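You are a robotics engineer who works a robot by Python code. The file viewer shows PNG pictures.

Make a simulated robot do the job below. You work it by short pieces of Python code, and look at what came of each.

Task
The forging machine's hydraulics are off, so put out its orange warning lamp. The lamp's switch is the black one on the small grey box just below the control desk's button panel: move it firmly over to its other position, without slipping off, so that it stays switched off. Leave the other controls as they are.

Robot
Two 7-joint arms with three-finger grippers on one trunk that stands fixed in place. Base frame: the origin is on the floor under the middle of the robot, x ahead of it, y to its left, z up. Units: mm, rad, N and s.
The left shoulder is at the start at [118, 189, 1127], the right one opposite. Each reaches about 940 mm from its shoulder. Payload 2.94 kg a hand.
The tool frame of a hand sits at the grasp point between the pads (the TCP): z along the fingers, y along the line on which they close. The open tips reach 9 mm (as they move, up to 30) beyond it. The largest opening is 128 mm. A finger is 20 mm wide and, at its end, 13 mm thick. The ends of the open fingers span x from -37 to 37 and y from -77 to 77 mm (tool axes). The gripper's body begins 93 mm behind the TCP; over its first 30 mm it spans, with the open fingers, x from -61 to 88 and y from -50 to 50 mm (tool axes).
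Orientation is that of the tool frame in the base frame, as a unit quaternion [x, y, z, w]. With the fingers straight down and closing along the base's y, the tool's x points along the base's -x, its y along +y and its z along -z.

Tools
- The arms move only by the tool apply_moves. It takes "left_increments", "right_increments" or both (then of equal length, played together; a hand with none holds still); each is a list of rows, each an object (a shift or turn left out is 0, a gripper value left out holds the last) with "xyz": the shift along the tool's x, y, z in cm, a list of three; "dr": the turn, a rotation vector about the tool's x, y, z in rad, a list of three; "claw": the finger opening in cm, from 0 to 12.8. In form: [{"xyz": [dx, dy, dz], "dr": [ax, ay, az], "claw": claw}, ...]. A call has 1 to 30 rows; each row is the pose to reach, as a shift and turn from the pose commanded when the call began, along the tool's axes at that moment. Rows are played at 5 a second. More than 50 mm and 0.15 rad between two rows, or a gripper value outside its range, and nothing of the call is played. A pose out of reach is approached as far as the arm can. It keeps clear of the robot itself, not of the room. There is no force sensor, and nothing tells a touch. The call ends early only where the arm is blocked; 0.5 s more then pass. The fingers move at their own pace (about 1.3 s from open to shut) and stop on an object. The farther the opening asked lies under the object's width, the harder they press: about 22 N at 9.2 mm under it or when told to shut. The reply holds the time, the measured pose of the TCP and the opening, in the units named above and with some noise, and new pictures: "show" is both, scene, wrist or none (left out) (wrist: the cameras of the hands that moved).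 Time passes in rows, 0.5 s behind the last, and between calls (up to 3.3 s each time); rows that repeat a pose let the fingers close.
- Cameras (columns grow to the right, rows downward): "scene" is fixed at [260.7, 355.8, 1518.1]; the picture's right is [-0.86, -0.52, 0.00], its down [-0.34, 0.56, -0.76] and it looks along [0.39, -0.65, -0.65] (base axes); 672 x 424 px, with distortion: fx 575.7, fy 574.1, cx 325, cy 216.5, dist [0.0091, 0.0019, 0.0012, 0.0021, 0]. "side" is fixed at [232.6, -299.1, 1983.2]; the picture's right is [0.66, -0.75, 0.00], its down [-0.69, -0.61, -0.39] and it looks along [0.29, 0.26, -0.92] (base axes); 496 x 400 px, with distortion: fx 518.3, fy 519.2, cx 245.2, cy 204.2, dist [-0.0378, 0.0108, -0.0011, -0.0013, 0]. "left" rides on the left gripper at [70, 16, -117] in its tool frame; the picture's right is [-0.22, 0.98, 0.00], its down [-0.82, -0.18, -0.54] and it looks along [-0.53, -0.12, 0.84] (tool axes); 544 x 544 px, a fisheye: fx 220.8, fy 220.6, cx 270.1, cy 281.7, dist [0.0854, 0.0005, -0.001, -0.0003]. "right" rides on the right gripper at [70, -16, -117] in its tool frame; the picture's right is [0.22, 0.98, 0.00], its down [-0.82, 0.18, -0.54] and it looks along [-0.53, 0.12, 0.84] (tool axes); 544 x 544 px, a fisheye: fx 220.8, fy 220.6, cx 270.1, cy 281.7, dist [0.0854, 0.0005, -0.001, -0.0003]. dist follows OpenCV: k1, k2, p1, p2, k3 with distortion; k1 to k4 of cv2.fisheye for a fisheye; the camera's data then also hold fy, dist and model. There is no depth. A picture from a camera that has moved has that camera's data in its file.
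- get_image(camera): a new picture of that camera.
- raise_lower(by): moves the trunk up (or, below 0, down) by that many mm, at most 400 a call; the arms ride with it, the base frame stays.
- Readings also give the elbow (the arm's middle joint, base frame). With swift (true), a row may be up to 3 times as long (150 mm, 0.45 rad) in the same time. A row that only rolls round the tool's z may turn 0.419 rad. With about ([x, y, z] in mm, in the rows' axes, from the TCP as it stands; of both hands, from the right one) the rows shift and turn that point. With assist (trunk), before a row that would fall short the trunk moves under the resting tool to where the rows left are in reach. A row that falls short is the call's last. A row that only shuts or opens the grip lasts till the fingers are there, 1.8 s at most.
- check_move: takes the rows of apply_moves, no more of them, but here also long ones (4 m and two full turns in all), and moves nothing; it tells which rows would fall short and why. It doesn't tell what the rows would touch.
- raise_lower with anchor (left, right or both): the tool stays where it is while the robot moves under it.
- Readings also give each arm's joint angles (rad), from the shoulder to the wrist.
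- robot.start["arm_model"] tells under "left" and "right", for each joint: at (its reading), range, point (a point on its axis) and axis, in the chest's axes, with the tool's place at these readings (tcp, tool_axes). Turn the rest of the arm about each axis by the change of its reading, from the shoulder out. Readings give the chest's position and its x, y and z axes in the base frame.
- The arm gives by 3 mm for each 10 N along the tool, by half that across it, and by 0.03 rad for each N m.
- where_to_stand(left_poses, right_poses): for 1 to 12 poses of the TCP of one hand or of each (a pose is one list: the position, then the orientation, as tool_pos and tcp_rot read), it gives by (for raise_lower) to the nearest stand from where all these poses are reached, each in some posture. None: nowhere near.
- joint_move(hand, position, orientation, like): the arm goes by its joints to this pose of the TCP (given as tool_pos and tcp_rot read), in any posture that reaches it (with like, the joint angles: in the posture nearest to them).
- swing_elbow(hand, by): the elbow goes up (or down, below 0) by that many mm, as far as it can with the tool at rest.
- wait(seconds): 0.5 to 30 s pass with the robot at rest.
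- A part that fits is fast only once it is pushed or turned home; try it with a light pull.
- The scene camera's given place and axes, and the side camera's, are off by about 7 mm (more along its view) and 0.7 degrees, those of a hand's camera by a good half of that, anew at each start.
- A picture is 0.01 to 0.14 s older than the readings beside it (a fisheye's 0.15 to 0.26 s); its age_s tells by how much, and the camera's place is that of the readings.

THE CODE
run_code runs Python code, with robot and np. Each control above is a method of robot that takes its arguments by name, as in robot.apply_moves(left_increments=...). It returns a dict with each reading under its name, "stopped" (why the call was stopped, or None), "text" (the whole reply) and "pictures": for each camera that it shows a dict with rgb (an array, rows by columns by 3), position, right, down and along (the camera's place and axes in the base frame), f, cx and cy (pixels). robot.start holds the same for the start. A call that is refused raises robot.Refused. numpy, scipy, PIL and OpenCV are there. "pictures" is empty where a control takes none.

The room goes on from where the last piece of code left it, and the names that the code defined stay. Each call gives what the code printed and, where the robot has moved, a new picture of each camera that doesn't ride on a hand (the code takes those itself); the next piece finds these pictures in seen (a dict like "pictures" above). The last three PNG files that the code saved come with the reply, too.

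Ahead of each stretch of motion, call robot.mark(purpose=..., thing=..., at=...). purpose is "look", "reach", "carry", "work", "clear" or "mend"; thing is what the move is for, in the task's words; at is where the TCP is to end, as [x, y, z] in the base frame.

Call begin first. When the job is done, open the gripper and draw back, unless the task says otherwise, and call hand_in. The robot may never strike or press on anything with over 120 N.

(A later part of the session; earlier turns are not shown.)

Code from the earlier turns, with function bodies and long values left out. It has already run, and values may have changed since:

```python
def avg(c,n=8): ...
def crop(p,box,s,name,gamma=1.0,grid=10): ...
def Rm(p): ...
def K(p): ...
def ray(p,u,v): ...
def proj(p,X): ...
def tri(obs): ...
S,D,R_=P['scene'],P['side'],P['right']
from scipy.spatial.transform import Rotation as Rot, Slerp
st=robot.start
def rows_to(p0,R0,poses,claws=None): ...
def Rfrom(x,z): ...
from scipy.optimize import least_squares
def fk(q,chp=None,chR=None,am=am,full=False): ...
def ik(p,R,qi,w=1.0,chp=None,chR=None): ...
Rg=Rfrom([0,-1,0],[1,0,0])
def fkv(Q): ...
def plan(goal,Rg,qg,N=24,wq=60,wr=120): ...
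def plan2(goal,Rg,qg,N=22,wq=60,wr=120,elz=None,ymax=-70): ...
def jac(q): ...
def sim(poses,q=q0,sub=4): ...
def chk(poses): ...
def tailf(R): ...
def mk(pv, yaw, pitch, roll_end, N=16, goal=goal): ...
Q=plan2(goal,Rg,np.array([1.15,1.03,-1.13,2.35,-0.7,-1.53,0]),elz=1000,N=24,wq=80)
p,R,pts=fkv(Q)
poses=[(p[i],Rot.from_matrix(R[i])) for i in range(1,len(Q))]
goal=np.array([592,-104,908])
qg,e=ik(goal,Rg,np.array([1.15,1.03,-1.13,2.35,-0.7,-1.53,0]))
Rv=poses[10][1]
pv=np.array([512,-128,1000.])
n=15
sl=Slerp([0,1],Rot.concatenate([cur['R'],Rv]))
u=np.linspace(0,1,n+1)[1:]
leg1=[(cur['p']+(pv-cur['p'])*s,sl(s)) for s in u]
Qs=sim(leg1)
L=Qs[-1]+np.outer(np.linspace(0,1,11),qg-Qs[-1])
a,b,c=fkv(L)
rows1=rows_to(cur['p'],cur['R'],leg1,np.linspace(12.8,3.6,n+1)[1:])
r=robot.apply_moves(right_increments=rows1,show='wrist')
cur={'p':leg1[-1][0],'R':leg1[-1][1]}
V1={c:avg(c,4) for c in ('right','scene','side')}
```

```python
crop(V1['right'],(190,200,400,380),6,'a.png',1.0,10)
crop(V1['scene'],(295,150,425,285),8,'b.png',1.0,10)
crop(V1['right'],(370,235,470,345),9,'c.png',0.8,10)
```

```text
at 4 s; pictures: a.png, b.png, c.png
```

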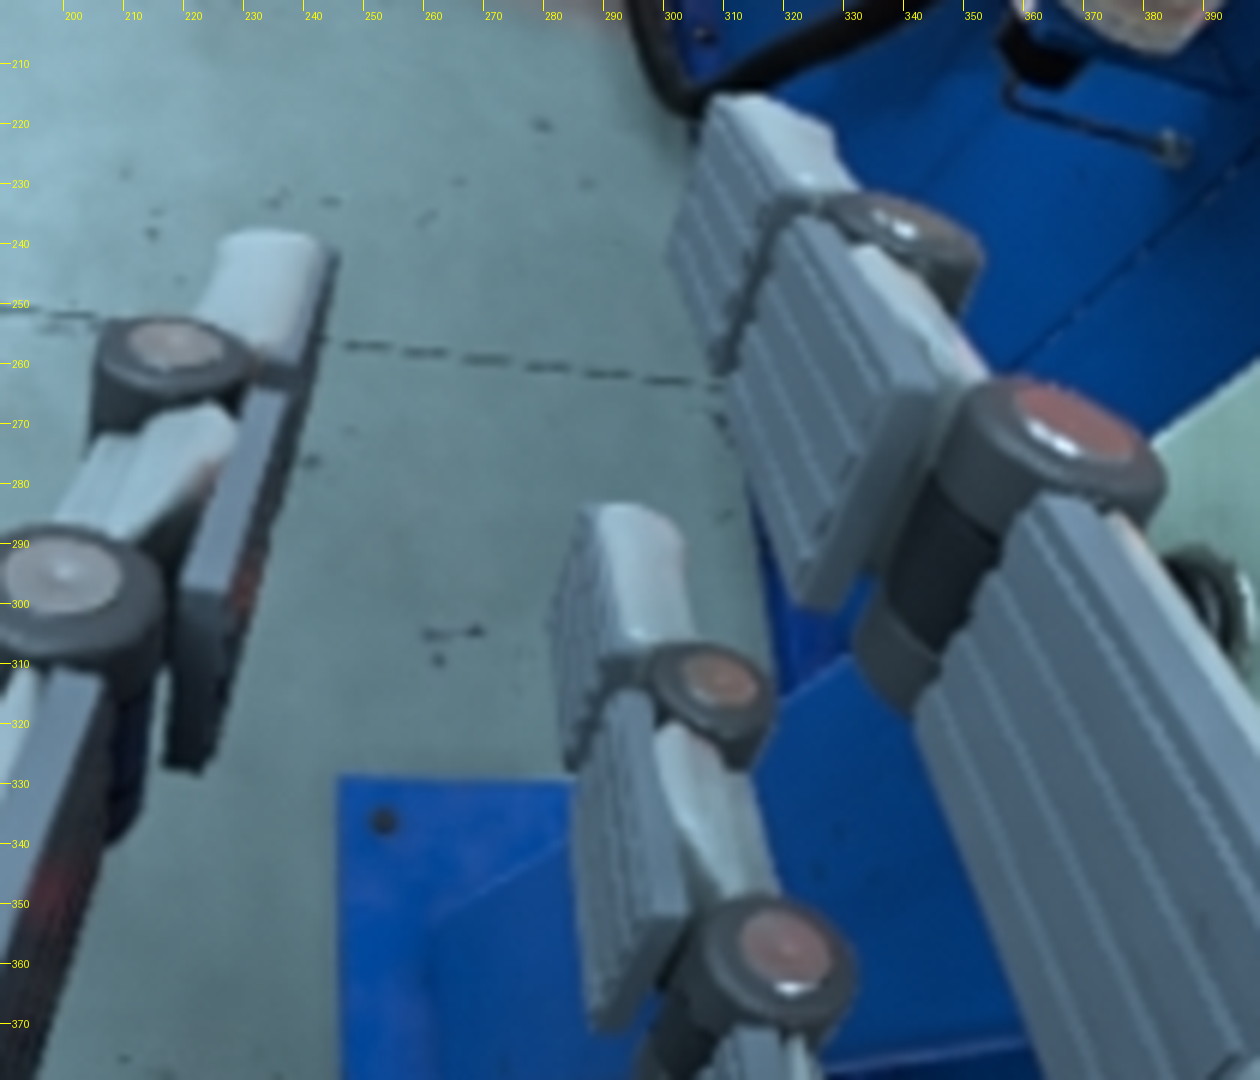

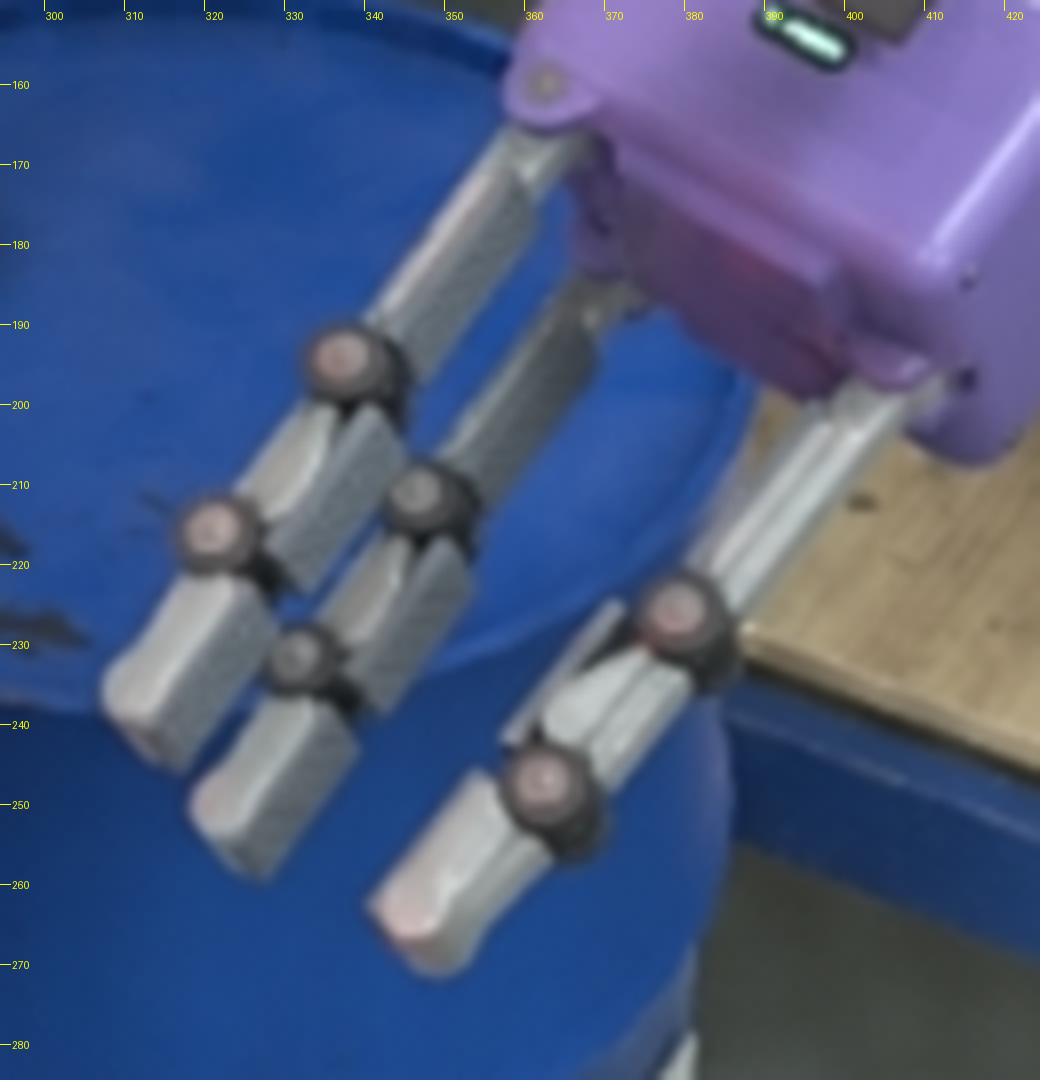

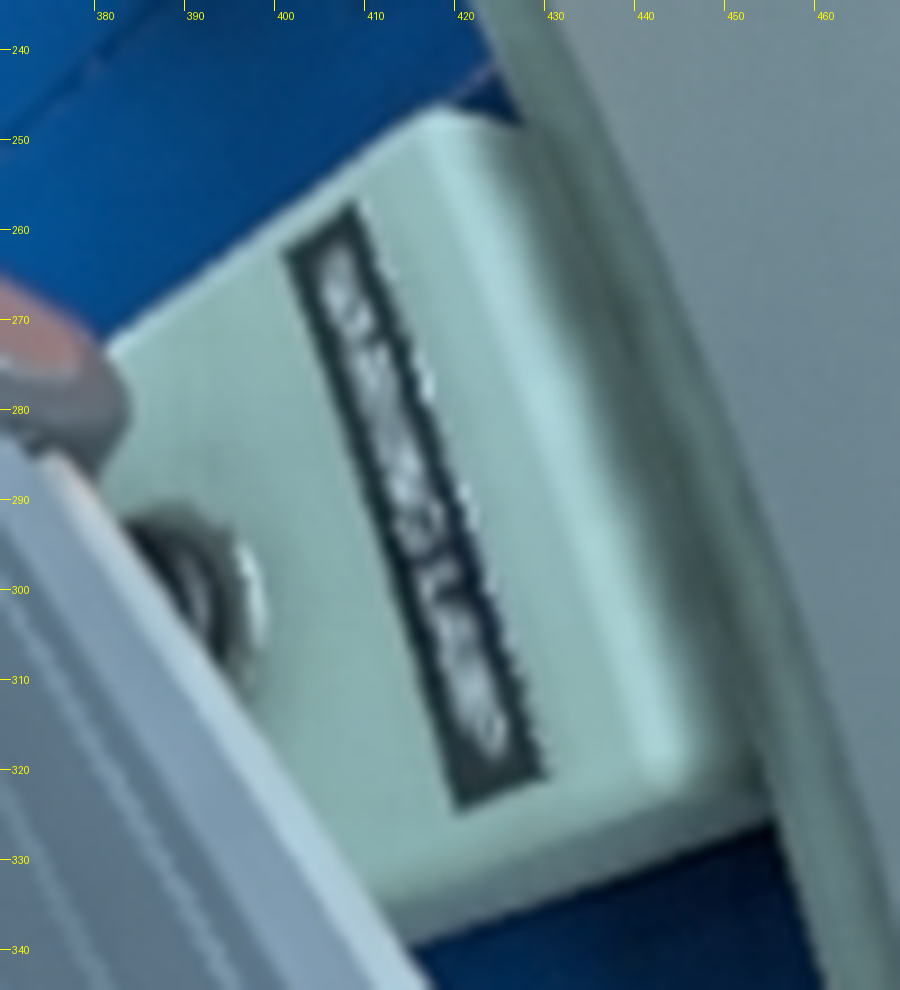

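```python
def tool(r): return np.array(r['right_tool_pos']),Rot.from_quat(r['right_tcp_rot'])
def camtool(p,r):
    tp,tR=tool(r); q=dict(p)
    q['position']=tR.inv().apply(p['position']-tp)
    for k in ('right','down','along'): q[k]=tR.inv().apply(p[k])
    return q
Ct=camtool(V1['right'],r); print({k:np.round(Ct[k],3) for k in ('position','right','down','along')})
def onplane(p,u,v,ax,val):
    o,d=ray(p,u,v); return (o+d*(val-o[ax])/d[ax]).round(1)
for nm,uv in dict(nearTipA=(307,218),nearTipB=(301,242),nearBaseA=(317.5,233.5),nearBaseB=(308.5,259),farTipA=(286,285),farTipB=(281.5,302),farBaseA=(291,308),farBaseB=(284,327)).items():
    print(nm,onplane(Ct,*uv,1,17.75))
for nm,uv in dict(thTip=(245.5,242),thBase=(239.5,261),thOuter=(226,240)).items(): print(nm,onplane(Ct,*uv,0,10))
for nm,uv in dict(nearTipA=(307,218),nearBaseA=(317.5,233.5)).items(): print(nm,onplane(Ct,*uv,0,37))
for nm,uv in dict(farTipA=(286,285),farBaseA=(291,308)).items(): print(nm,onplane(Ct,*uv,0,-17))
# joint caps seen in both cameras
St=camtool(V1['scene'],r)
for nm,(a,b) in dict(nearDist=((338,236),(321,216)),nearMid=((368,270),(337,194)),farDist=((309.5,312.5),(331.2,231.5)),farMid=((320.5,357),(347,211)),thDist=((218.5,257),(362,247)),thMid=((199.5,295.5),(379,226))).items():
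    print(nm,tri([(Ct,*a),(St,*b)]))
W1=V1['right']
print('label R',tri([(R_,279.7,351.7),(W1,425,322.7)]),tri([(D,338.2,199),(W1,425,322.7)]),tri([(S,234.8,212.8),(W1,425,322.7)]))
print('label L',tri([(R_,317.6,356.2),(W1,405,259.7)]),tri([(D,308.9,176.1),(W1,405,259.7)]))
```

```text
{'position': array([  70.107,  -15.712, -118.99 ]), 'right': array([ 0.215,  0.977, -0.001]), 'down': array([-0.823,  0.181, -0.539]), 'along': array([-0.526,  0.117,  0.842])}
nearTipA [34.7 17.7 26.2]
nearTipB [18.1 17.7 22.6]
nearBaseA [36.2 17.7 -8.3]
nearBaseB [20.2 17.7 -7.5]
farTipA [-21.9  17.7  27.9]
farTipB [-37.2  17.7  25. ]
farBaseA [-17.2  17.7  -6.6]
farBaseB [-35.4  17.7  -6.2]
thTip [ 10.  -19.6  22.2]
thBase [ 10.  -20.3  -6.7]
thOuter [ 10.  -32.8  19.3]
nearTipA [37.  15.6 16.7]
nearBaseA [ 37.   17.  -10.8]
farTipA [-17.  16.  20.]
farBaseA [-17.   17.7  -6.8]
nearDist (array([37.2, 37. , -0.2]), [4.8, 4.8])
nearMid (array([ 35.3,  41. , -36.3]), [3.4, 3.4])
farDist (array([-20.2,  38.4,  -1.4]), [5.6, 5.6])
farMid (array([-23.4,  40.5, -38.2]), [5.1, 5.1])
thDist (array([ 11.8, -25.9,  -3.4]), [7.5, 7.5])
thMid (array([ 11. , -26.8, -39.6]), [8.0, 8.0])
label R (array([ 721.3, -144. ,  948.2]), [2.3, 2.3]) (array([ 704.1, -149.3,  958.8]), [0.1, 0.1]) (array([ 725. , -145.8,  945.8]), [1.4, 1.4])
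label L (array([733. , -50.4, 940.2]), [0.5, 0.5]) (array([703.9, -67.5, 960.7]), [0.4, 0.4])
at 4 s; pictures: none, as the robot has not moved
```

```python
def adj(p,d):
    q=dict(p); M=Rm(p); dR=Rot.from_rotvec(d[3:]).as_matrix(); M2=dR@M
    q['position']=p['position']+M.T@d[:3]; q['right'],q['down'],q['along']=M2; return q
views={'S':(S,'S'),'D':(D,'D'),'W0':(R_,'W'),'W1':(W1,'W')}
obs={'white_out':{'S':(246,252.3),'D':(317.3,211.5),'W0':(293.8,325.2)},
'white_in':{'S':(240.2,258.4),'D':(312.7,207.7),'W0':(300.6,326.4)},
'front_left_top':{'S':(230.7,264.2),'D':(305.8,200.6),'W0':(308,329)},
'label_right':{'S':(234.8,212.8),'D':(338.2,199),'W0':(279.7,351.7),'W1':(425,322.7)},
'label_left':{'D':(308.9,176.1),'W0':(317.6,356.2),'W1':(405,259.7)},
'box_bl':{'S':(203.5,289.5),'D':(303.8,191),'W0':(313.7,327)},
'box_tr':{'S':(235,199),'D':(343,195.5),'W0':(276,361),'W1':(444,321)},
'box_tl':{'D':(309,169),'W0':(320.5,365.5),'W1':(417.5,248)},
'estop':{'S':(314,94),'D':(405,238),'W0':(182,389)},
'screwR':{'S':(311.5,112.7),'D':(433,256),'W0':(160,357)},
}
# points fixed on the hand (tool frame unknown), seen from wrist cam and fixed cams
hobs={'nearDist':{'W1':(338,236),'S':(321,216)},'nearMid':{'W1':(368,270),'S':(337,194)},'farDist':{'W1':(309.5,312.5),'S':(331.2,231.5)},'farMid':{'W1':(320.5,357),'S':(347,211)},'thDist':{'W1':(218.5,257),'S':(362,247)},'thMid':{'W1':(199.5,295.5),'S':(379,226)}}
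def BA(obs,views,extra=None):
    names=list(obs); X0=np.array([tri([(views[v][0],*uv) for v,uv in obs[n].items()])[0] for n in names])
    wv=[v for v in views if views[v][1]=='W']
    def unpack(x):
        c={'S':x[0:6],'D':x[6:12],'W':x[12:18]}; per={v:x[18+6*i:24+6*i] for i,v in enumerate(wv)}
        cams={v:adj(views[v][0],c[views[v][1]]+per.get(v,0)) for v in views}
        return c,per,cams,dict(zip(names,x[18+6*len(wv):].reshape(-1,3)))
    def f(x):
        c,per,cams,X=unpack(x); e=[]
        for n in names:
            for v,uv in obs[n].items(): e.append((proj(cams[v],X[n])[0]-uv)/0.7)
        for k in 'SD': e.append(c[k]/np.array([4,4,7,.007,.007,.007]))
        e.append(c['W']/np.array([2.3,2.3,4,.004,.004,.004]))
        for v in wv: e.append(per[v]/np.array([.7,.7,.7,.002,.002,.002]))
        if extra: e.append(extra(cams,X))
        return np.concatenate(e)
    s=least_squares(f,np.r_[np.zeros(18+6*len(wv)),X0.ravel()],loss='soft_l1',f_scale=2,x_scale='jac')
    return unpack(s.x)+(s,)
tp1,tR1=tool(V1['r'])
def ex(cams,X):
    T={k:tR1.inv().apply(X[k]-tp1) for k in hobs}
    return np.array([T['nearDist'][0]-T['farDist'][0]-54,T['nearDist'][0]-T['thDist'][0]-27,T['nearDist'][1]+T['thDist'][1],T['farDist'][1]+T['thDist'][1],T['nearDist'][2]-T['thDist'][2],T['farDist'][2]-T['thDist'][2],T['nearMid'][1]+T['thMid'][1],T['farMid'][1]+T['thMid'][1],(T['thDist'][0]-12)/2])/0.7
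c,per,cams,X,s=BA({**obs,**hobs},views,ex)
print(s.cost,{k:v.round(3) for k,v in c.items()})
for k,v in X.items(): print(k,v.round(1), tR1.inv().apply(v-tp1).round(1) if k in hobs else '')
CH_p=np.array(r['chest position']); CH_R=np.array(r['chest axes']).T
qa=np.array(r['right_joint angles'])
tips=np.array([[x,y,26] for x in(-37,37) for y in (17,31)]+[[x,y,26] for x in(-10,10) for y in (-17,-31)])
for gx in (592,580):
    qg,e=ik(np.array([gx,-90,908]),Rg,np.array([1.15,1.03,-1.13,2.35,-0.7,-1.53,0])); print(qg.round(2))
    L=qa+np.outer(np.linspace(0,1,11),qg-qa); a,b,cc=fkv(L)
    for i in range(3,11):
        w=a[i]+tips@b[i].T; print(w[np.argmax(w[:,0])].round(), np.linalg.norm(w-(X['white_in']),axis=1).min().round())
```

```text
11.011395822668511 {'S': array([ 4.717e+00,  1.497e+00, -7.568e+00, -1.000e-03, -1.000e-02,
       -3.000e-03]), 'D': array([-2.300e-01, -1.114e+00,  4.960e-01, -2.000e-03,  1.000e-03,
        2.000e-03]), 'W': array([ 1.249e+00, -1.491e+00,  3.769e+00, -1.000e-03,  1.000e-03,
       -1.000e-03])}
white_out [ 674.3 -121.3  907.8] 
white_in [ 674.5 -106.7  907.5] 
front_left_top [676.9 -87.2 910.4] 
label_right [ 708.5 -145.3  955. ] 
label_left [707.8 -62.8 957.1] 
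box_bl [711.3 -56.8 864.3] 
box_tr [ 710.7 -151.6  977.9] 
box_tl [712.1 -57.8 977.9] 
estop [ 663.5 -304.2 1094.3] 
screwR [ 707.9 -368.6 1016.9] 
nearDist [ 540.5 -120.8 1040. ] [38.5 29.8 -7.1]
nearMid [ 535.6 -152.3 1057.8] [ 38.7  31.7 -43.6]
farDist [ 540.5 -147.   993.1] [-15.2  30.5  -7.1]
farMid [ 534.4 -177.9 1010.9] [-14.7  31.2 -43.3]
thDist [ 481.2 -123.4 1012.1] [ 12.1 -30.3  -7.1]
thMid [ 473.4 -153.8 1028.8] [ 11.8 -31.4 -42.7]
[ 1.16  0.98 -1.14  2.32 -0.7  -1.54 -0.01]
[639. -66. 988.] 72.0
[657. -66. 977.] 70.0
[668. -70. 965.] 69.0
[673. -78. 952.] 53.0
[670. -88. 937.] 35.0
[ 660. -101.  919.] 19.0
[ 643. -114.  899.] 33.0
[618. -80. 939.] 60.0
[ 1.15  0.98 -1.15  2.35 -0.72 -1.56 -0.03]
[635. -64. 985.] 75.0
[652. -64. 975.] 74.0
[662. -67. 963.] 69.0
[665. -75. 950.] 54.0
[661. -86. 935.] 37.0
[650. -99. 918.] 28.0
[ 632. -113.  899.] 44.0
[606. -80. 939.] 71.0
at 4 s; pictures: none, as the robot has not moved
```

```python
goal=np.array([574,-90,908.])
qg,e=ik(goal,Rg,np.array([1.15,1.03,-1.13,2.35,-0.7,-1.53,0])); print(qg.round(2),e)
robot.mark(purpose='reach',thing="the lamp's black switch",at=list(map(float,goal)))
try:
    r=robot.joint_move(hand='right',position=list(map(float,goal)),orientation=list(map(float,Rg.as_quat())),like=list(map(float,qg)))
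    print(r['text'])
    V2={c:avg(c,6) for c in ('right','scene','side')}; V2['r']=r
    crop(V2['right'],(0,0,544,544),2,'a.png',0.8,50)
except robot.Refused as e: print('refused',e)
```

```text
[ 1.14  0.98 -1.16  2.37 -0.73 -1.57 -0.03] 0.0007193497742666493
t: 6.9
left_tool_pos: [564.6, 146.9, 1119.0]
left_tcp_rot: [-0.001, 1.0, -0.001, 0.0]
left_grip_width: 128.0
left_joint angles: [2.173, 1.208, -0.942, 1.719, -1.285, 1.995, -2.037]
left_elbow: [403.1, 404.3, 1208.7]
right_tool_pos: [574.3, -90.3, 908.4]
right_tcp_rot: [0.5, -0.499, 0.501, -0.5]
right_grip_width: 35.5
right_joint angles: [1.124, 0.976, -1.134, 2.375, -0.737, -1.567, -0.052]
right_elbow: [312.2, -427.8, 911.3]
trunk travel left (down, up): [-325.0, 222.0]
chest position: [68.2, -0.5, 1119.9]
chest axes: [[0.8351, 0.0, -0.5501], [0.0, 1.0, 0.0001], [0.5501, 0.0, 0.8351]]
at 7 s; pictures: scene, side, a.png
```

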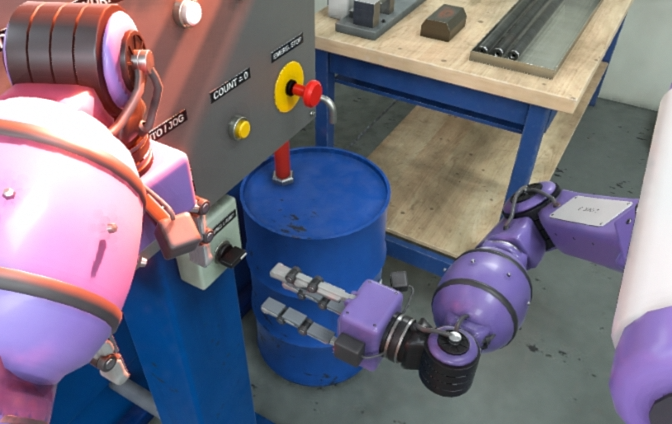

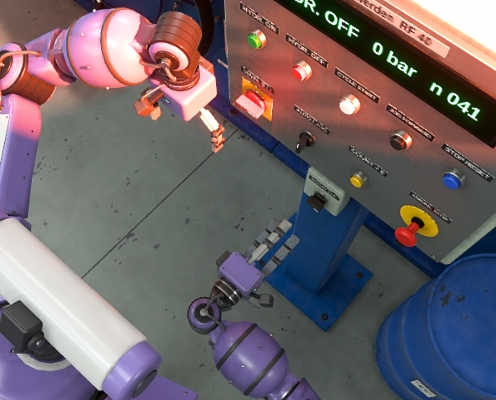

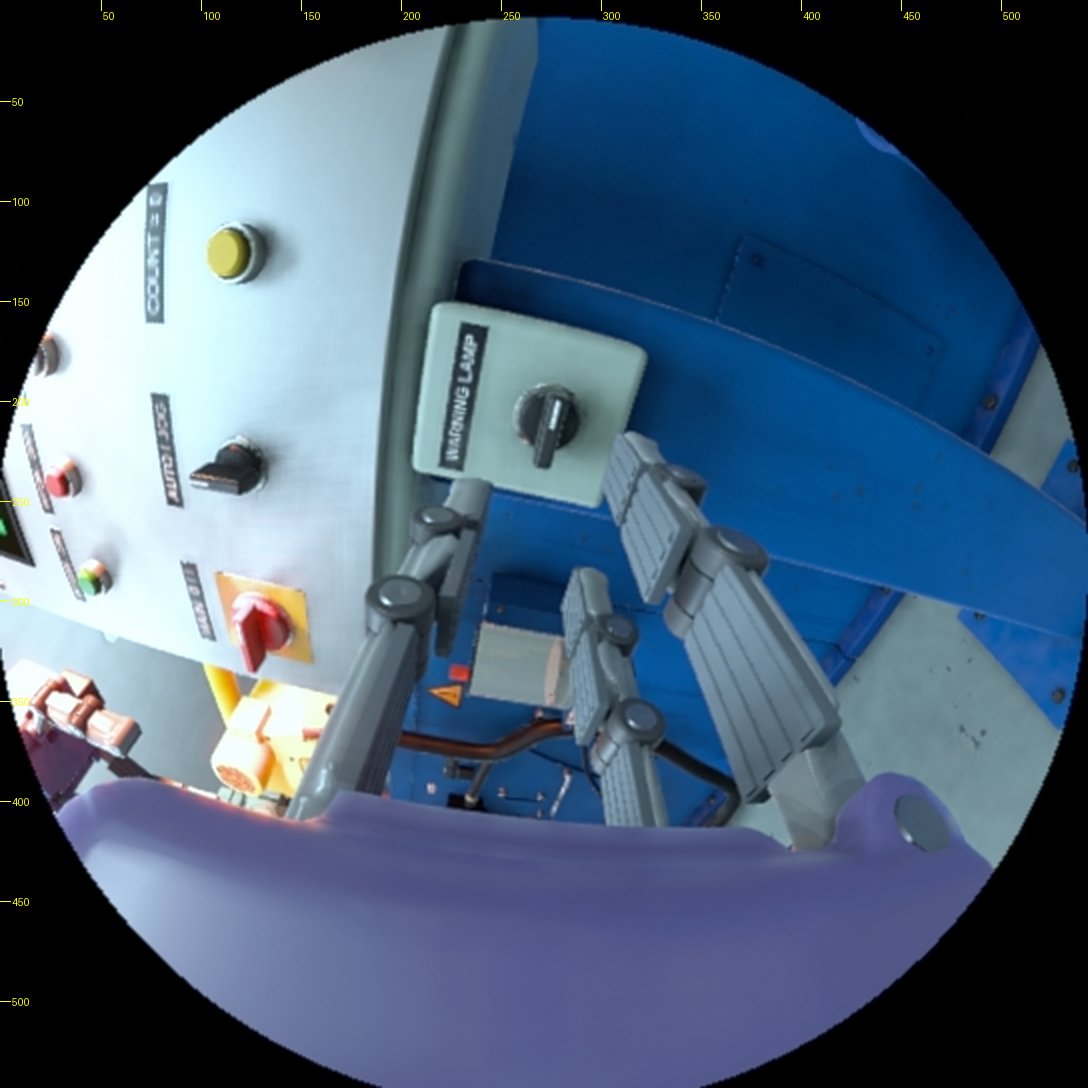

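```python
cur={'p':goal.copy(),'R':Rg}
W2=V2['right']
crop(W2,(200,145,330,260),9,'a.png',0.7,10)
crop(W2,(250,185,295,240),20,'b.png',0.6,5)
crop(V2['scene'],(205,235,345,345),9,'c.png',0.7,10)
```

```text
at 7 s; pictures: a.png, b.png, c.png
```

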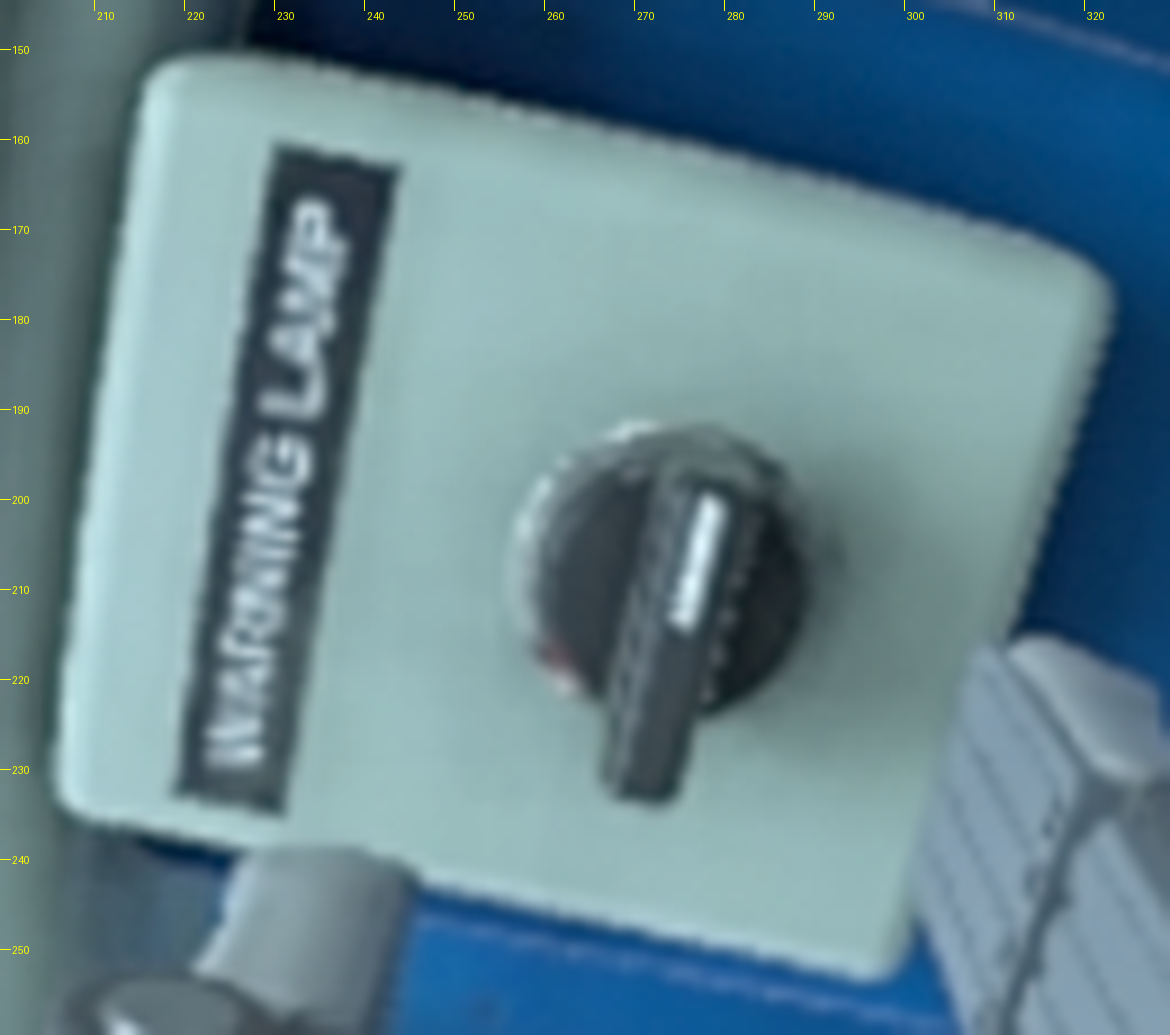

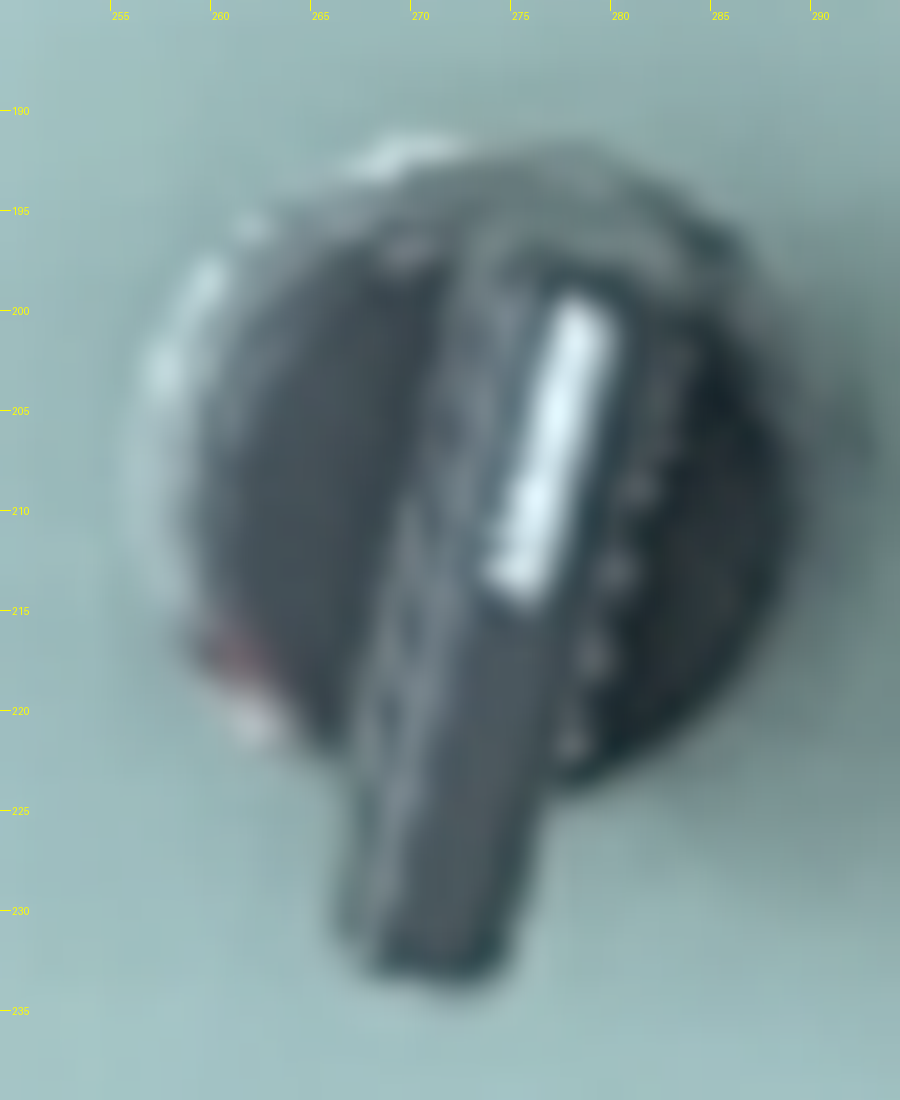

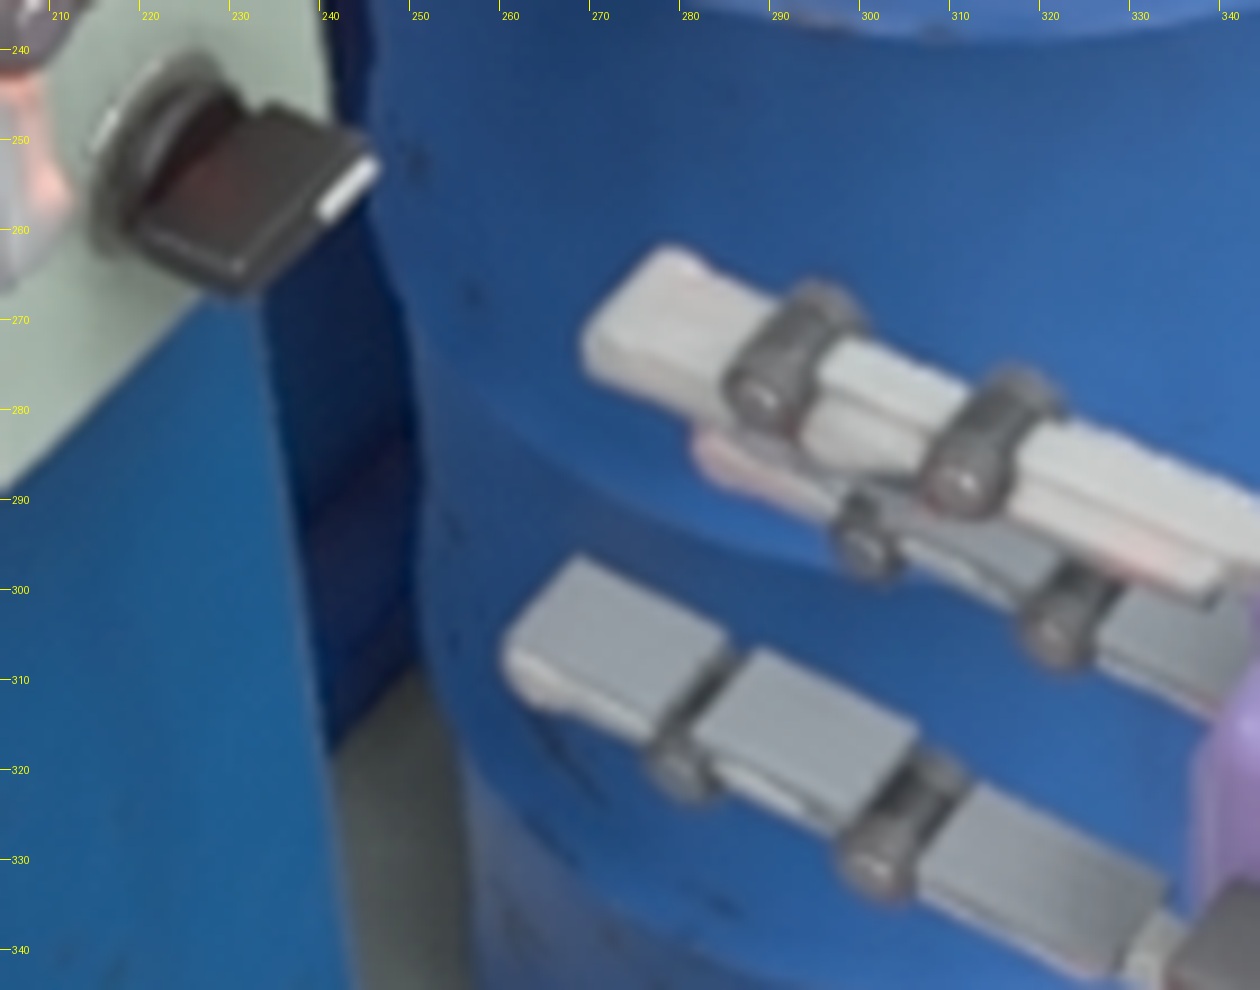

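```python
views['W2']=(W2,'W')
obs['white_out']['W2']=(278.8,199.2); obs['white_in']['W2']=(275.2,214.6)
obs['label_right']['W2']=(237,161.8); obs['label_left']['W2']=(224.9,233.9)
obs['box_tr']['W2']=(218,155); obs['box_tl']['W2']=(208,233); obs['box_bl']['W2']=(297.5,252)
obs['yellow']={'W2':(113,127),'S':(243.5,129),'D':(356.5,182)}
def BA2(obs,views,hand_obs):
    names=list(obs); X0=np.array([tri([(views[v][0],*uv) for v,uv in obs[n].items()])[0] for n in names])
    wv=[v for v in views if views[v][1]=='W']; nb=18+6*len(wv)
    def unpack(x):
        c={'S':x[0:6],'D':x[6:12],'W':x[12:18]}; per={v:x[18+6*i:24+6*i] for i,v in enumerate(wv)}
        cams={v:adj(views[v][0],c[views[v][1]]+per.get(v,0)) for v in views}
        return c,per,cams,x[nb:nb+9],dict(zip(names,x[nb+9:].reshape(-1,3)))
    def hp(g):
        h,yd,zd,ym,zm,zt,zb,hw,yp=g; H={}
        for nm,xc,sg in (('near',27,1),('far',-27,1),('th',0,-1)):
            for sn,sx in (('+',1),('-',-1)):
                H[nm+'Dist'+sn]=[xc+sx*h,sg*yd,zd]; H[nm+'Mid'+sn]=[xc+sx*h,sg*ym,zm]
                H[nm+'Tip'+sn]=[xc+sx*hw,sg*yp,zt]; H[nm+'Base'+sn]=[xc+sx*hw,sg*yp,zb]
        return H
    def f(x):
        c,per,cams,g,X=unpack(x); e=[]; H=hp(g)
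        for n in names:
            for v,uv in obs[n].items(): e.append((proj(cams[v],X[n])[0]-uv)/0.6)
        for v,(tp,tR),d in hand_obs:
            cam=cams[v] if views[v][1]!='W' else adj(views[v][0],c['W'])
            for n,uv in d.items(): e.append((proj(cam,tp+tR.apply(H[n]))[0]-uv)/0.9)
        for k in 'SD': e.append(c[k]/np.array([4,4,7,.007,.007,.007]))
        e.append(c['W']/np.array([2.3,2.3,4,.004,.004,.004]))
        for v in wv: e.append(per[v]/np.array([.7,.7,.7,.002,.002,.002]))
        e.append([(g[8]-17.9)/0.5,(g[7]-9.5)/0.7])
        return np.concatenate(e)
    s=least_squares(f,np.r_[np.zeros(nb),[12,30,-7,31,-43,23,-7,9.5,18],X0.ravel()],loss='soft_l1',f_scale=2,x_scale='jac')
    return unpack(s.x)+(s,)
def nominal_tool(p):
    # tool pose that goes with a wrist picture's camera data
    a=np.array([0.215,0.977,0]);d=np.array([-0.823,0.181,-0.539]);l=np.array([-0.526,0.117,0.842])
    R=Rot.from_matrix(Rm(p).T@np.array([a,d,l])); return p['position']-R.apply([70,-16,-117]),R
for p_,r_ in ((R_,st),(W1,V1['r']),(W2,V2['r'])):
    print(nominal_tool(p_)[0].round(1),r_['right_tool_pos'],camtool(p_,r_)['position'].round(1))
```

```text
[ 431.8 -225.7 1136.7] [433.1, -226.3, 1135.5] [  71.9  -15.3 -117.9]
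[ 512.1 -130.  1001.7] [512.1, -128.3, 1000.6] [  70.1  -15.7 -119. ]
[572.9 -91.1 909.1] [574.3, -90.3, 908.4] [  71.2  -16.9 -118.2]
at 7 s; pictures: none, as the robot has not moved
```

```python
T1=(leg1[-1][0],leg1[-1][1]); T2=(goal.copy(),Rg)
wfing={'nearDist+':(338,236),'nearMid+':(368,270),'farDist+':(309.5,312.5),'farMid+':(320.5,357),'thDist+':(218.5,257),'thMid+':(199.5,295.5),'nearTip+':(307.5,217),'nearTip-':(301,242),'farTip+':(286,285),'farTip-':(281.5,302),'thTip+':(245.5,242),'nearBase+':(317.5,233.5),'nearBase-':(308.5,259),'farBase+':(291,308),'farBase-':(284,327)}
hand_obs=[('W1',tool(V1['r']),wfing),('W2',tool(V2['r']),wfing),
('S',T1,{'nearDist+':(321,216),'nearMid+':(337,194),'farDist+':(331.2,231.5),'farMid+':(347,211),'thDist+':(362,247),'thMid+':(379,226)}),
('S',T2,{'farTip+':(268.8,296.2),'farTip-':(260.3,305.3),'farBase+':(285.3,304.8),'farBase-':(277.5,314),'thDist-':(289.5,278.8),'thMid-':(311.8,288),'nearDist-':(301,295.8),'nearMid-':(322.3,305),'farDist-':(281,320),'farMid-':(302.3,331)})]
c,per,cams,g,X,s=BA2(obs,views,hand_obs)
np.set_printoptions(suppress=True,linewidth=150)
print(s.cost,{k:v.round(4) for k,v in c.items()},{k:v.round(4) for k,v in per.items()},g.round(1))
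for k,v in X.items(): print(k,v.round(1))
xf=(X['white_out'][0]+X['white_in'][0])/2
print('wing front corners',[onplane(cams['W2'],*uv,0,xf+1) for uv in ((275,197.5),(283.5,199),(267.5,232.5),(275,234))])
xb=X['label_right'][0]
print('collar',[onplane(cams['W2'],*uv,0,xb-11) for uv in ((259,209),(289,210),(274,224.5))])
zt=X['white_in'][2]+4
print('wing top face from scene',[onplane(cams['S'],*uv,2,zt) for uv in ((234.3,245.8),(245.5,250),(230.7,264.2),(219.5,259.5))])
print('wing top face from side',[onplane(cams['D'],*uv,2,zt) for uv in ((311,194.8),(305.3,201),(318,211),(323.7,204.5))])
```

```text
66.68360546656231 {'S': array([  2.2815,   5.2902, -12.1082,  -0.001 ,  -0.01  ,  -0.0075]), 'D': array([-1.4522, -1.1615,  1.3346, -0.004 ,  0.0015,  0.0009]), 'W': array([ 1.0561, -2.186 ,  6.3729, -0.0013, -0.0029,  0.0002])} {'W0': array([ 0.0479,  0.2341, -0.02  ,  0.0011, -0.0004, -0.0003]), 'W1': array([-0.2646, -0.5033,  0.4043, -0.0008,  0.0011,  0.0007]), 'W2': array([ 0.9669,  0.3548, -0.1678,  0.0005, -0.0011, -0.0014])} [ 10.7  30.5  -3.2  31.9 -39.5  29.1   0.2   8.7  18.7]
white_out [ 676.6 -118.9  904.3]
white_in [ 676.5 -103.6  904.3]
front_left_top [679.  -84.  907.2]
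label_right [ 709.6 -142.9  953.4]
label_left [709.6 -59.6 954.7]
box_bl [713.2 -53.2 862.4]
box_tr [ 712.4 -148.3  975.6]
box_tl [713.6 -54.9 976. ]
estop [ 664.2 -302.1 1092.2]
screwR [ 708.5 -366.2 1014.8]
yellow [ 696.4 -167.  1092.9]
wing front corners [array([ 677.6, -119.9,  908.3]), array([ 677.6, -120.3,  900. ]), array([677.6, -83.1, 907.6]), array([677.6, -83.2, 899.7])]
collar [array([ 698.6, -100.1,  920.8]), array([ 698.6, -106.1,  889.1]), array([698.6, -86.4, 901.1])]
wing top face from scene [array([ 698.1, -117.9,  908.3]), array([ 677.7, -119.1,  908.3]), array([678.5, -83.3, 908.3]), array([699.1, -82.7, 908.3])]
wing top face from side [array([697.3, -82.6, 908.3]), array([676.7, -82.6, 908.3]), array([ 676.6, -119.4,  908.3]), array([ 697.7, -119.2,  908.3])]
at 7 s; pictures: none, as the robot has not moved
```

```python
knob=np.array([677,-101.4,904.2])
pg=np.array([664.5,knob[1]+13.5,knob[2]])
def turned(p,R,ang,off=13.5):
    c=p+R.apply([off,0,0]); R2=R*Rot.from_rotvec([0,0,ang]); return c-R2.apply([off,0,0]),R2
fr=[0.2,0.45,0.68,0.85,0.95,1.0]; lat=[0.4,0.8,1,1,1,1]
app=[(np.array([cur['p'][0]+(pg[0]-cur['p'][0])*a,*(cur['p'][1:]+(pg[1:]-cur['p'][1:])*b)]),Rg) for a,b in zip(fr,lat)]
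tn=[turned(pg,Rg,-a) for a in np.linspace(0,1.6,9)[1:]]
back=[(tn[-1][0]-[90,0,0],tn[-1][1])]
txt=chk(app+tn+back); print(txt)
if txt.startswith('every'):
    robot.mark(purpose='reach',thing="the lamp's black switch",at=list(map(float,pg)))
    r=robot.apply_moves(right_increments=rows_to(cur['p'],cur['R'],app,[3.3,3.0,2.7,2.4,2.2,2.2]))
    print(r['text']); cur={'p':pg.copy(),'R':Rg}
    V3={c:avg(c,6) for c in ('right','scene','side')}; V3['r']=r
    crop(V3['right'],(190,150,370,330),6,'a.png',0.7,10)
    crop(V3['scene'],(195,220,295,310),11,'b.png',0.7,10)
    crop(V3['side'],(280,170,350,245),13,'c.png',0.7,10)
```

```text
every row is in reach
t: 8.9
left_tool_pos: [564.6, 147.0, 1118.9]
left_tcp_rot: [-0.001, 1.0, -0.001, 0.0]
left_grip_width: 128.0
left_joint angles: [2.169, 1.21, -0.942, 1.721, -1.286, 1.993, -2.039]
left_elbow: [403.1, 404.3, 1208.7]
right_tool_pos: [663.3, -86.8, 904.8]
right_tcp_rot: [-0.499, 0.501, -0.501, 0.499]
right_grip_width: 21.6
right_joint angles: [1.232, 0.962, -1.079, 2.138, -0.609, -1.395, 0.024]
right_elbow: [341.7, -412.4, 931.4]
right joints allow a turn about the tool's z of: [4.887, -4.189]
trunk travel left (down, up): [-325.0, 222.0]
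chest position: [69.0, -0.7, 1120.2]
chest axes: [[0.8358, 0.0, -0.549], [0.0, 1.0, 0.0], [0.549, 0.0, 0.8358]]
at 9 s; pictures: scene, side, a.png, b.png, c.png
```

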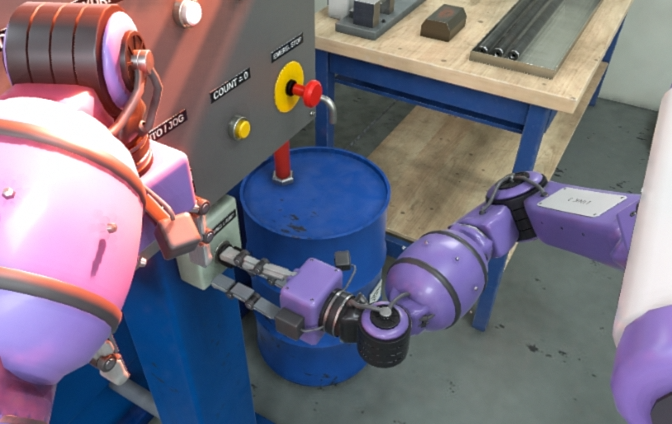

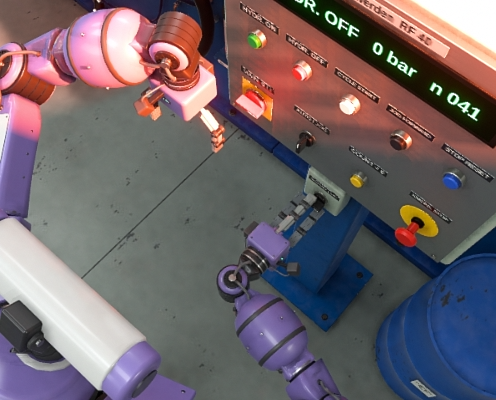

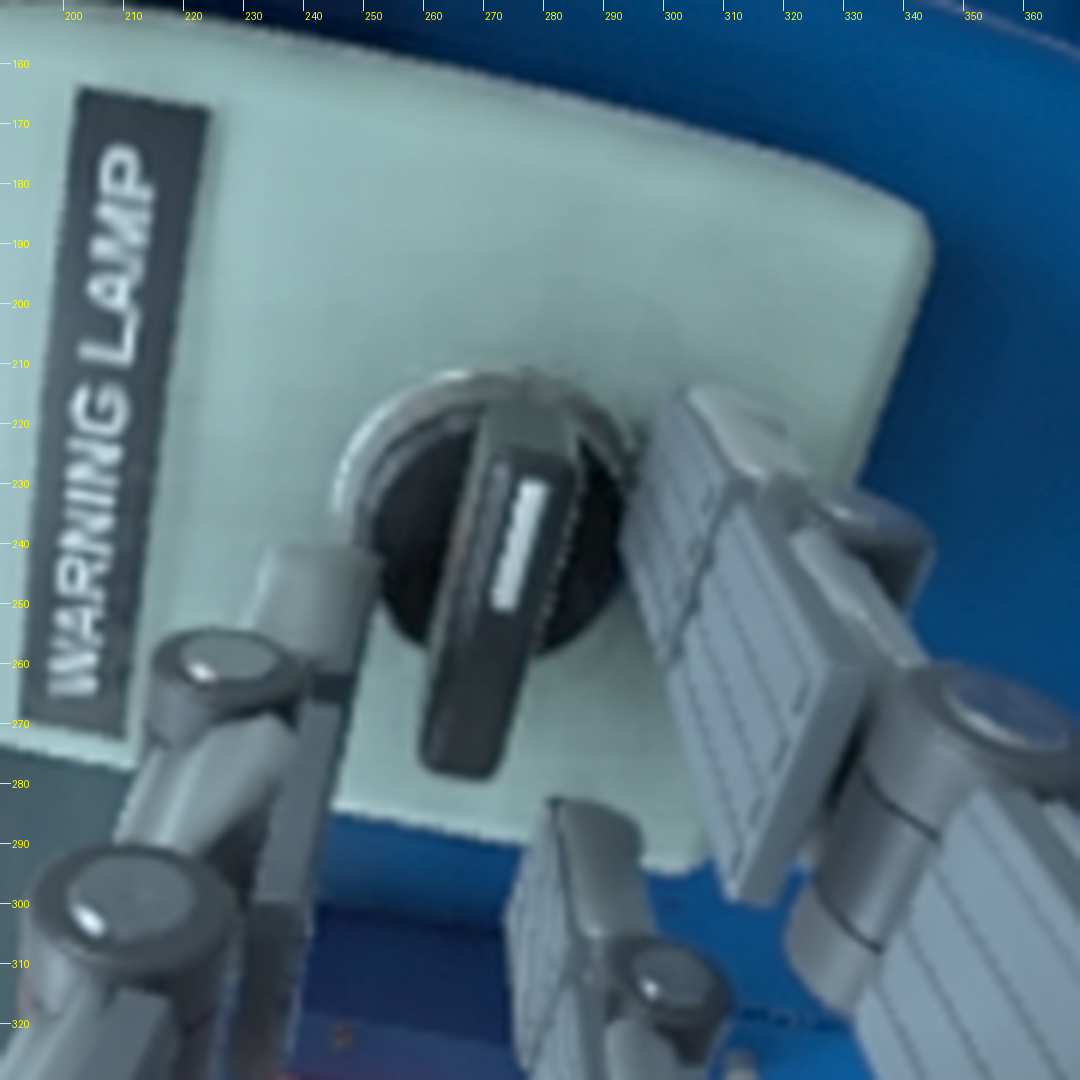

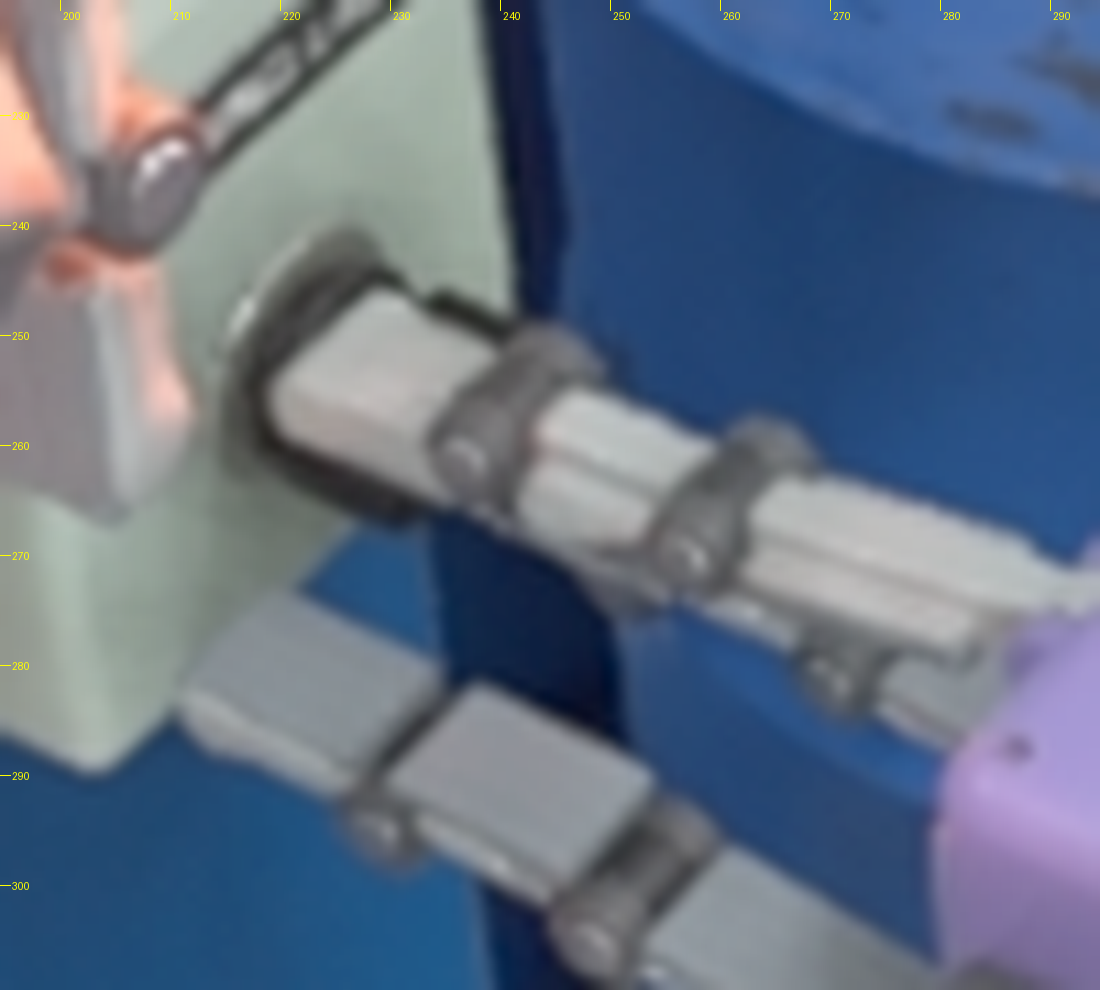

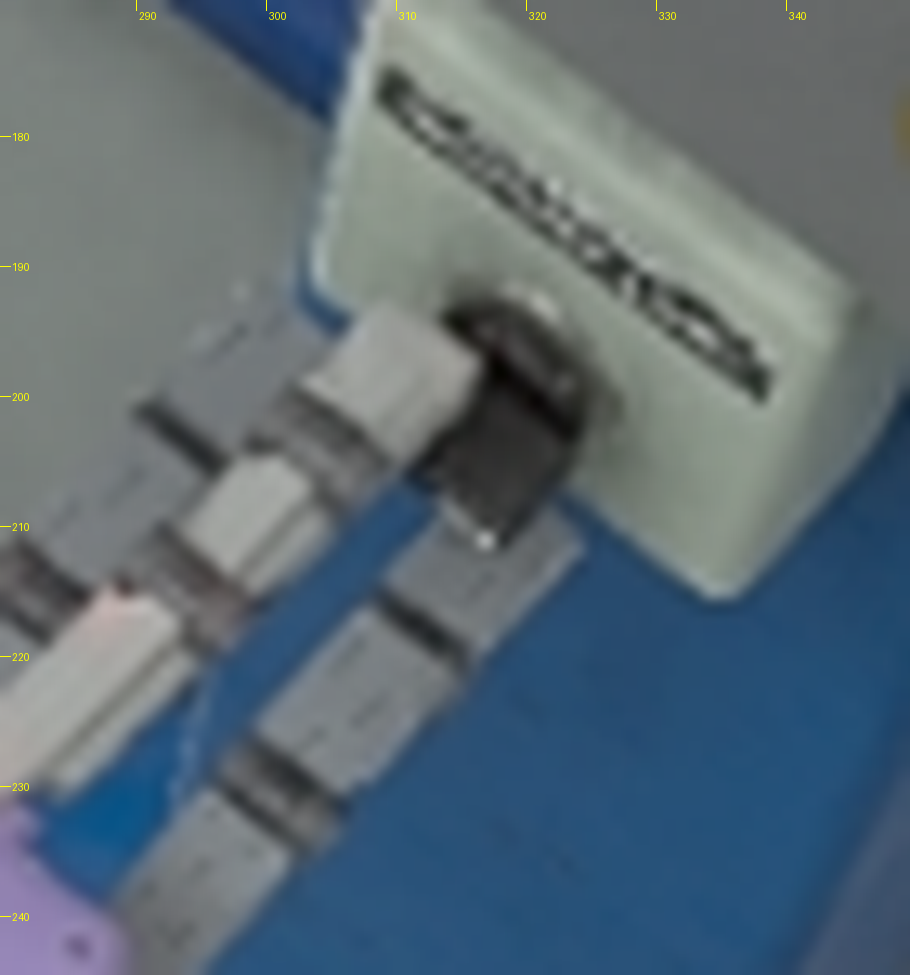

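```python
W3=V3['right']; views['W3']=(W3,'W')
obs['white_out']['W3']=(278.7,229.3); obs['white_in']['W3']=(273.3,251.2)
obs['label_right']['W3']=(213.6,165.7); obs['label_left']['W3']=(201.4,270.8)
c,per,cams,g,X,s=BA2(obs,views,hand_obs)
print(s.cost,c['W'].round(4),g.round(1))
for k in ('white_out','white_in','label_right','label_left'): print(k,X[k].round(1))
xf=(X['white_out'][0]+X['white_in'][0])/2
print('wing front corners',[onplane(cams['W3'],*uv,0,xf+1) for uv in ((272,223.5),(286,226),(259.5,277),(271.5,279.5))])
print('wing root (right end)',[onplane(cams['W3'],*uv,1,-120) for uv in ((271,216),(284,218))])
tp3,tR3=tool(V3['r'])
C3=camtool(cams['W3'],V3['r'])
for nm,uv in dict(nearP=(303.5,214.5),nearM=(292.7,239.5),farP=(281,283),farM=(274,301.5),th=(252.5,242.5)).items(): print(nm,onplane(cams['W3'],*uv,0,692),onplane(C3,*uv,2,28))
print('side: finger tip',[onplane(cams['D'],*uv,2,893.5) for uv in ((324.3,211.5),(303,194.3),(299,190))])
print('scene: far tip',[onplane(cams['S'],*uv,2,893.5) for uv in ((220,273),(211,281.5))])
print(robot.wait.__doc__)
```

```text
69.96911242971427 [ 1.0452 -2.2677  6.4626 -0.0008 -0.0032  0.0008] [ 10.7  30.4  -3.2  31.9 -39.4  29.2   0.2   8.7  18.7]
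white_out [ 675.7 -118.2  905.5]
white_in [ 676.1 -103.5  905.3]
label_right [ 708.8 -142.7  954.4]
label_left [708.9 -59.6 955.5]
wing front corners [array([ 676.9, -120.2,  910. ]), array([ 676.9, -120.5,  901.7]), array([676.9, -83.3, 910. ]), array([676.9, -83.1, 901.9])]
wing root (right end) [array([ 693.4, -120. ,  910.4]), array([ 695.4, -120. ,  901.6])]
nearP [ 692.  -126.1  890.5] [39.3 14.1 28. ]
nearM [ 692.  -107.8  892.8] [21.2 11.9 28. ]
farP [692.  -72.5 892.1] [-14.   12.6  28. ]
farM [692.  -54.5 893.2] [-32.   11.5  28. ]
th [692.  -99.9 918.6] [ 13.3 -13.8  28. ]
side: finger tip [array([ 691.1, -128.1,  893.5]), array([692.2, -64.6, 893.5]), array([694.5, -50.8, 893.5])]
scene: far tip [array([691.4, -71.6, 893.5]), array([692.1, -51.1, 893.5])]
None
at 9 s; pictures: none, as the robot has not moved
```

```python
pg2=pg+np.array([2,0.5,0.8]); OFF=12.8
end=turned(pg2,Rg,-1.62,OFF)
robot.mark(purpose='work',thing="the lamp's black switch",at=list(map(float,end[0])))
angs=[0,0,0,0.08,0.2,0.33,0.45]
ps=[turned(pg2,Rg,-a,OFF) for a in angs]
rows=rows_to(cur['p'],cur['R'],ps,[0.6]*len(ps))
rows=[rows[0],rows[1]]+rows[2:]
r=robot.apply_moves(right_increments=rows)
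print(r['text']); cur={'p':ps[-1][0],'R':ps[-1][1]}
V4={c:avg(c,4) for c in ('right','scene','side')}; V4['r']=r
crop(V4['right'],(190,150,370,330),6,'a.png',0.7,10)
crop(V4['scene'],(195,220,295,310),9,'b.png',0.7,10)
```

```text
t: 10.8
left_tool_pos: [564.2, 146.7, 1119.1]
left_tcp_rot: [0.0, 1.0, -0.001, 0.0]
left_grip_width: 128.0
left_joint angles: [2.168, 1.21, -0.942, 1.721, -1.286, 1.993, -2.039]
left_elbow: [403.1, 404.3, 1208.7]
right_tool_pos: [665.7, -89.1, 899.0]
right_tcp_rot: [0.598, -0.378, 0.599, -0.375]
right_grip_width: 10.1
right_joint angles: [1.323, 0.997, -1.203, 2.129, -0.592, -1.44, -0.333]
right_elbow: [353.7, -414.1, 956.7]
right joints allow a turn about the tool's z of: [5.236, -3.665]
trunk travel left (down, up): [-325.0, 222.0]
chest position: [68.5, -1.0, 1120.5]
chest axes: [[0.8362, 0.0002, -0.5485], [0.0, 1.0, 0.0003], [0.5485, -0.0003, 0.8362]]
at 11 s; pictures: scene, side, a.png, b.png
```

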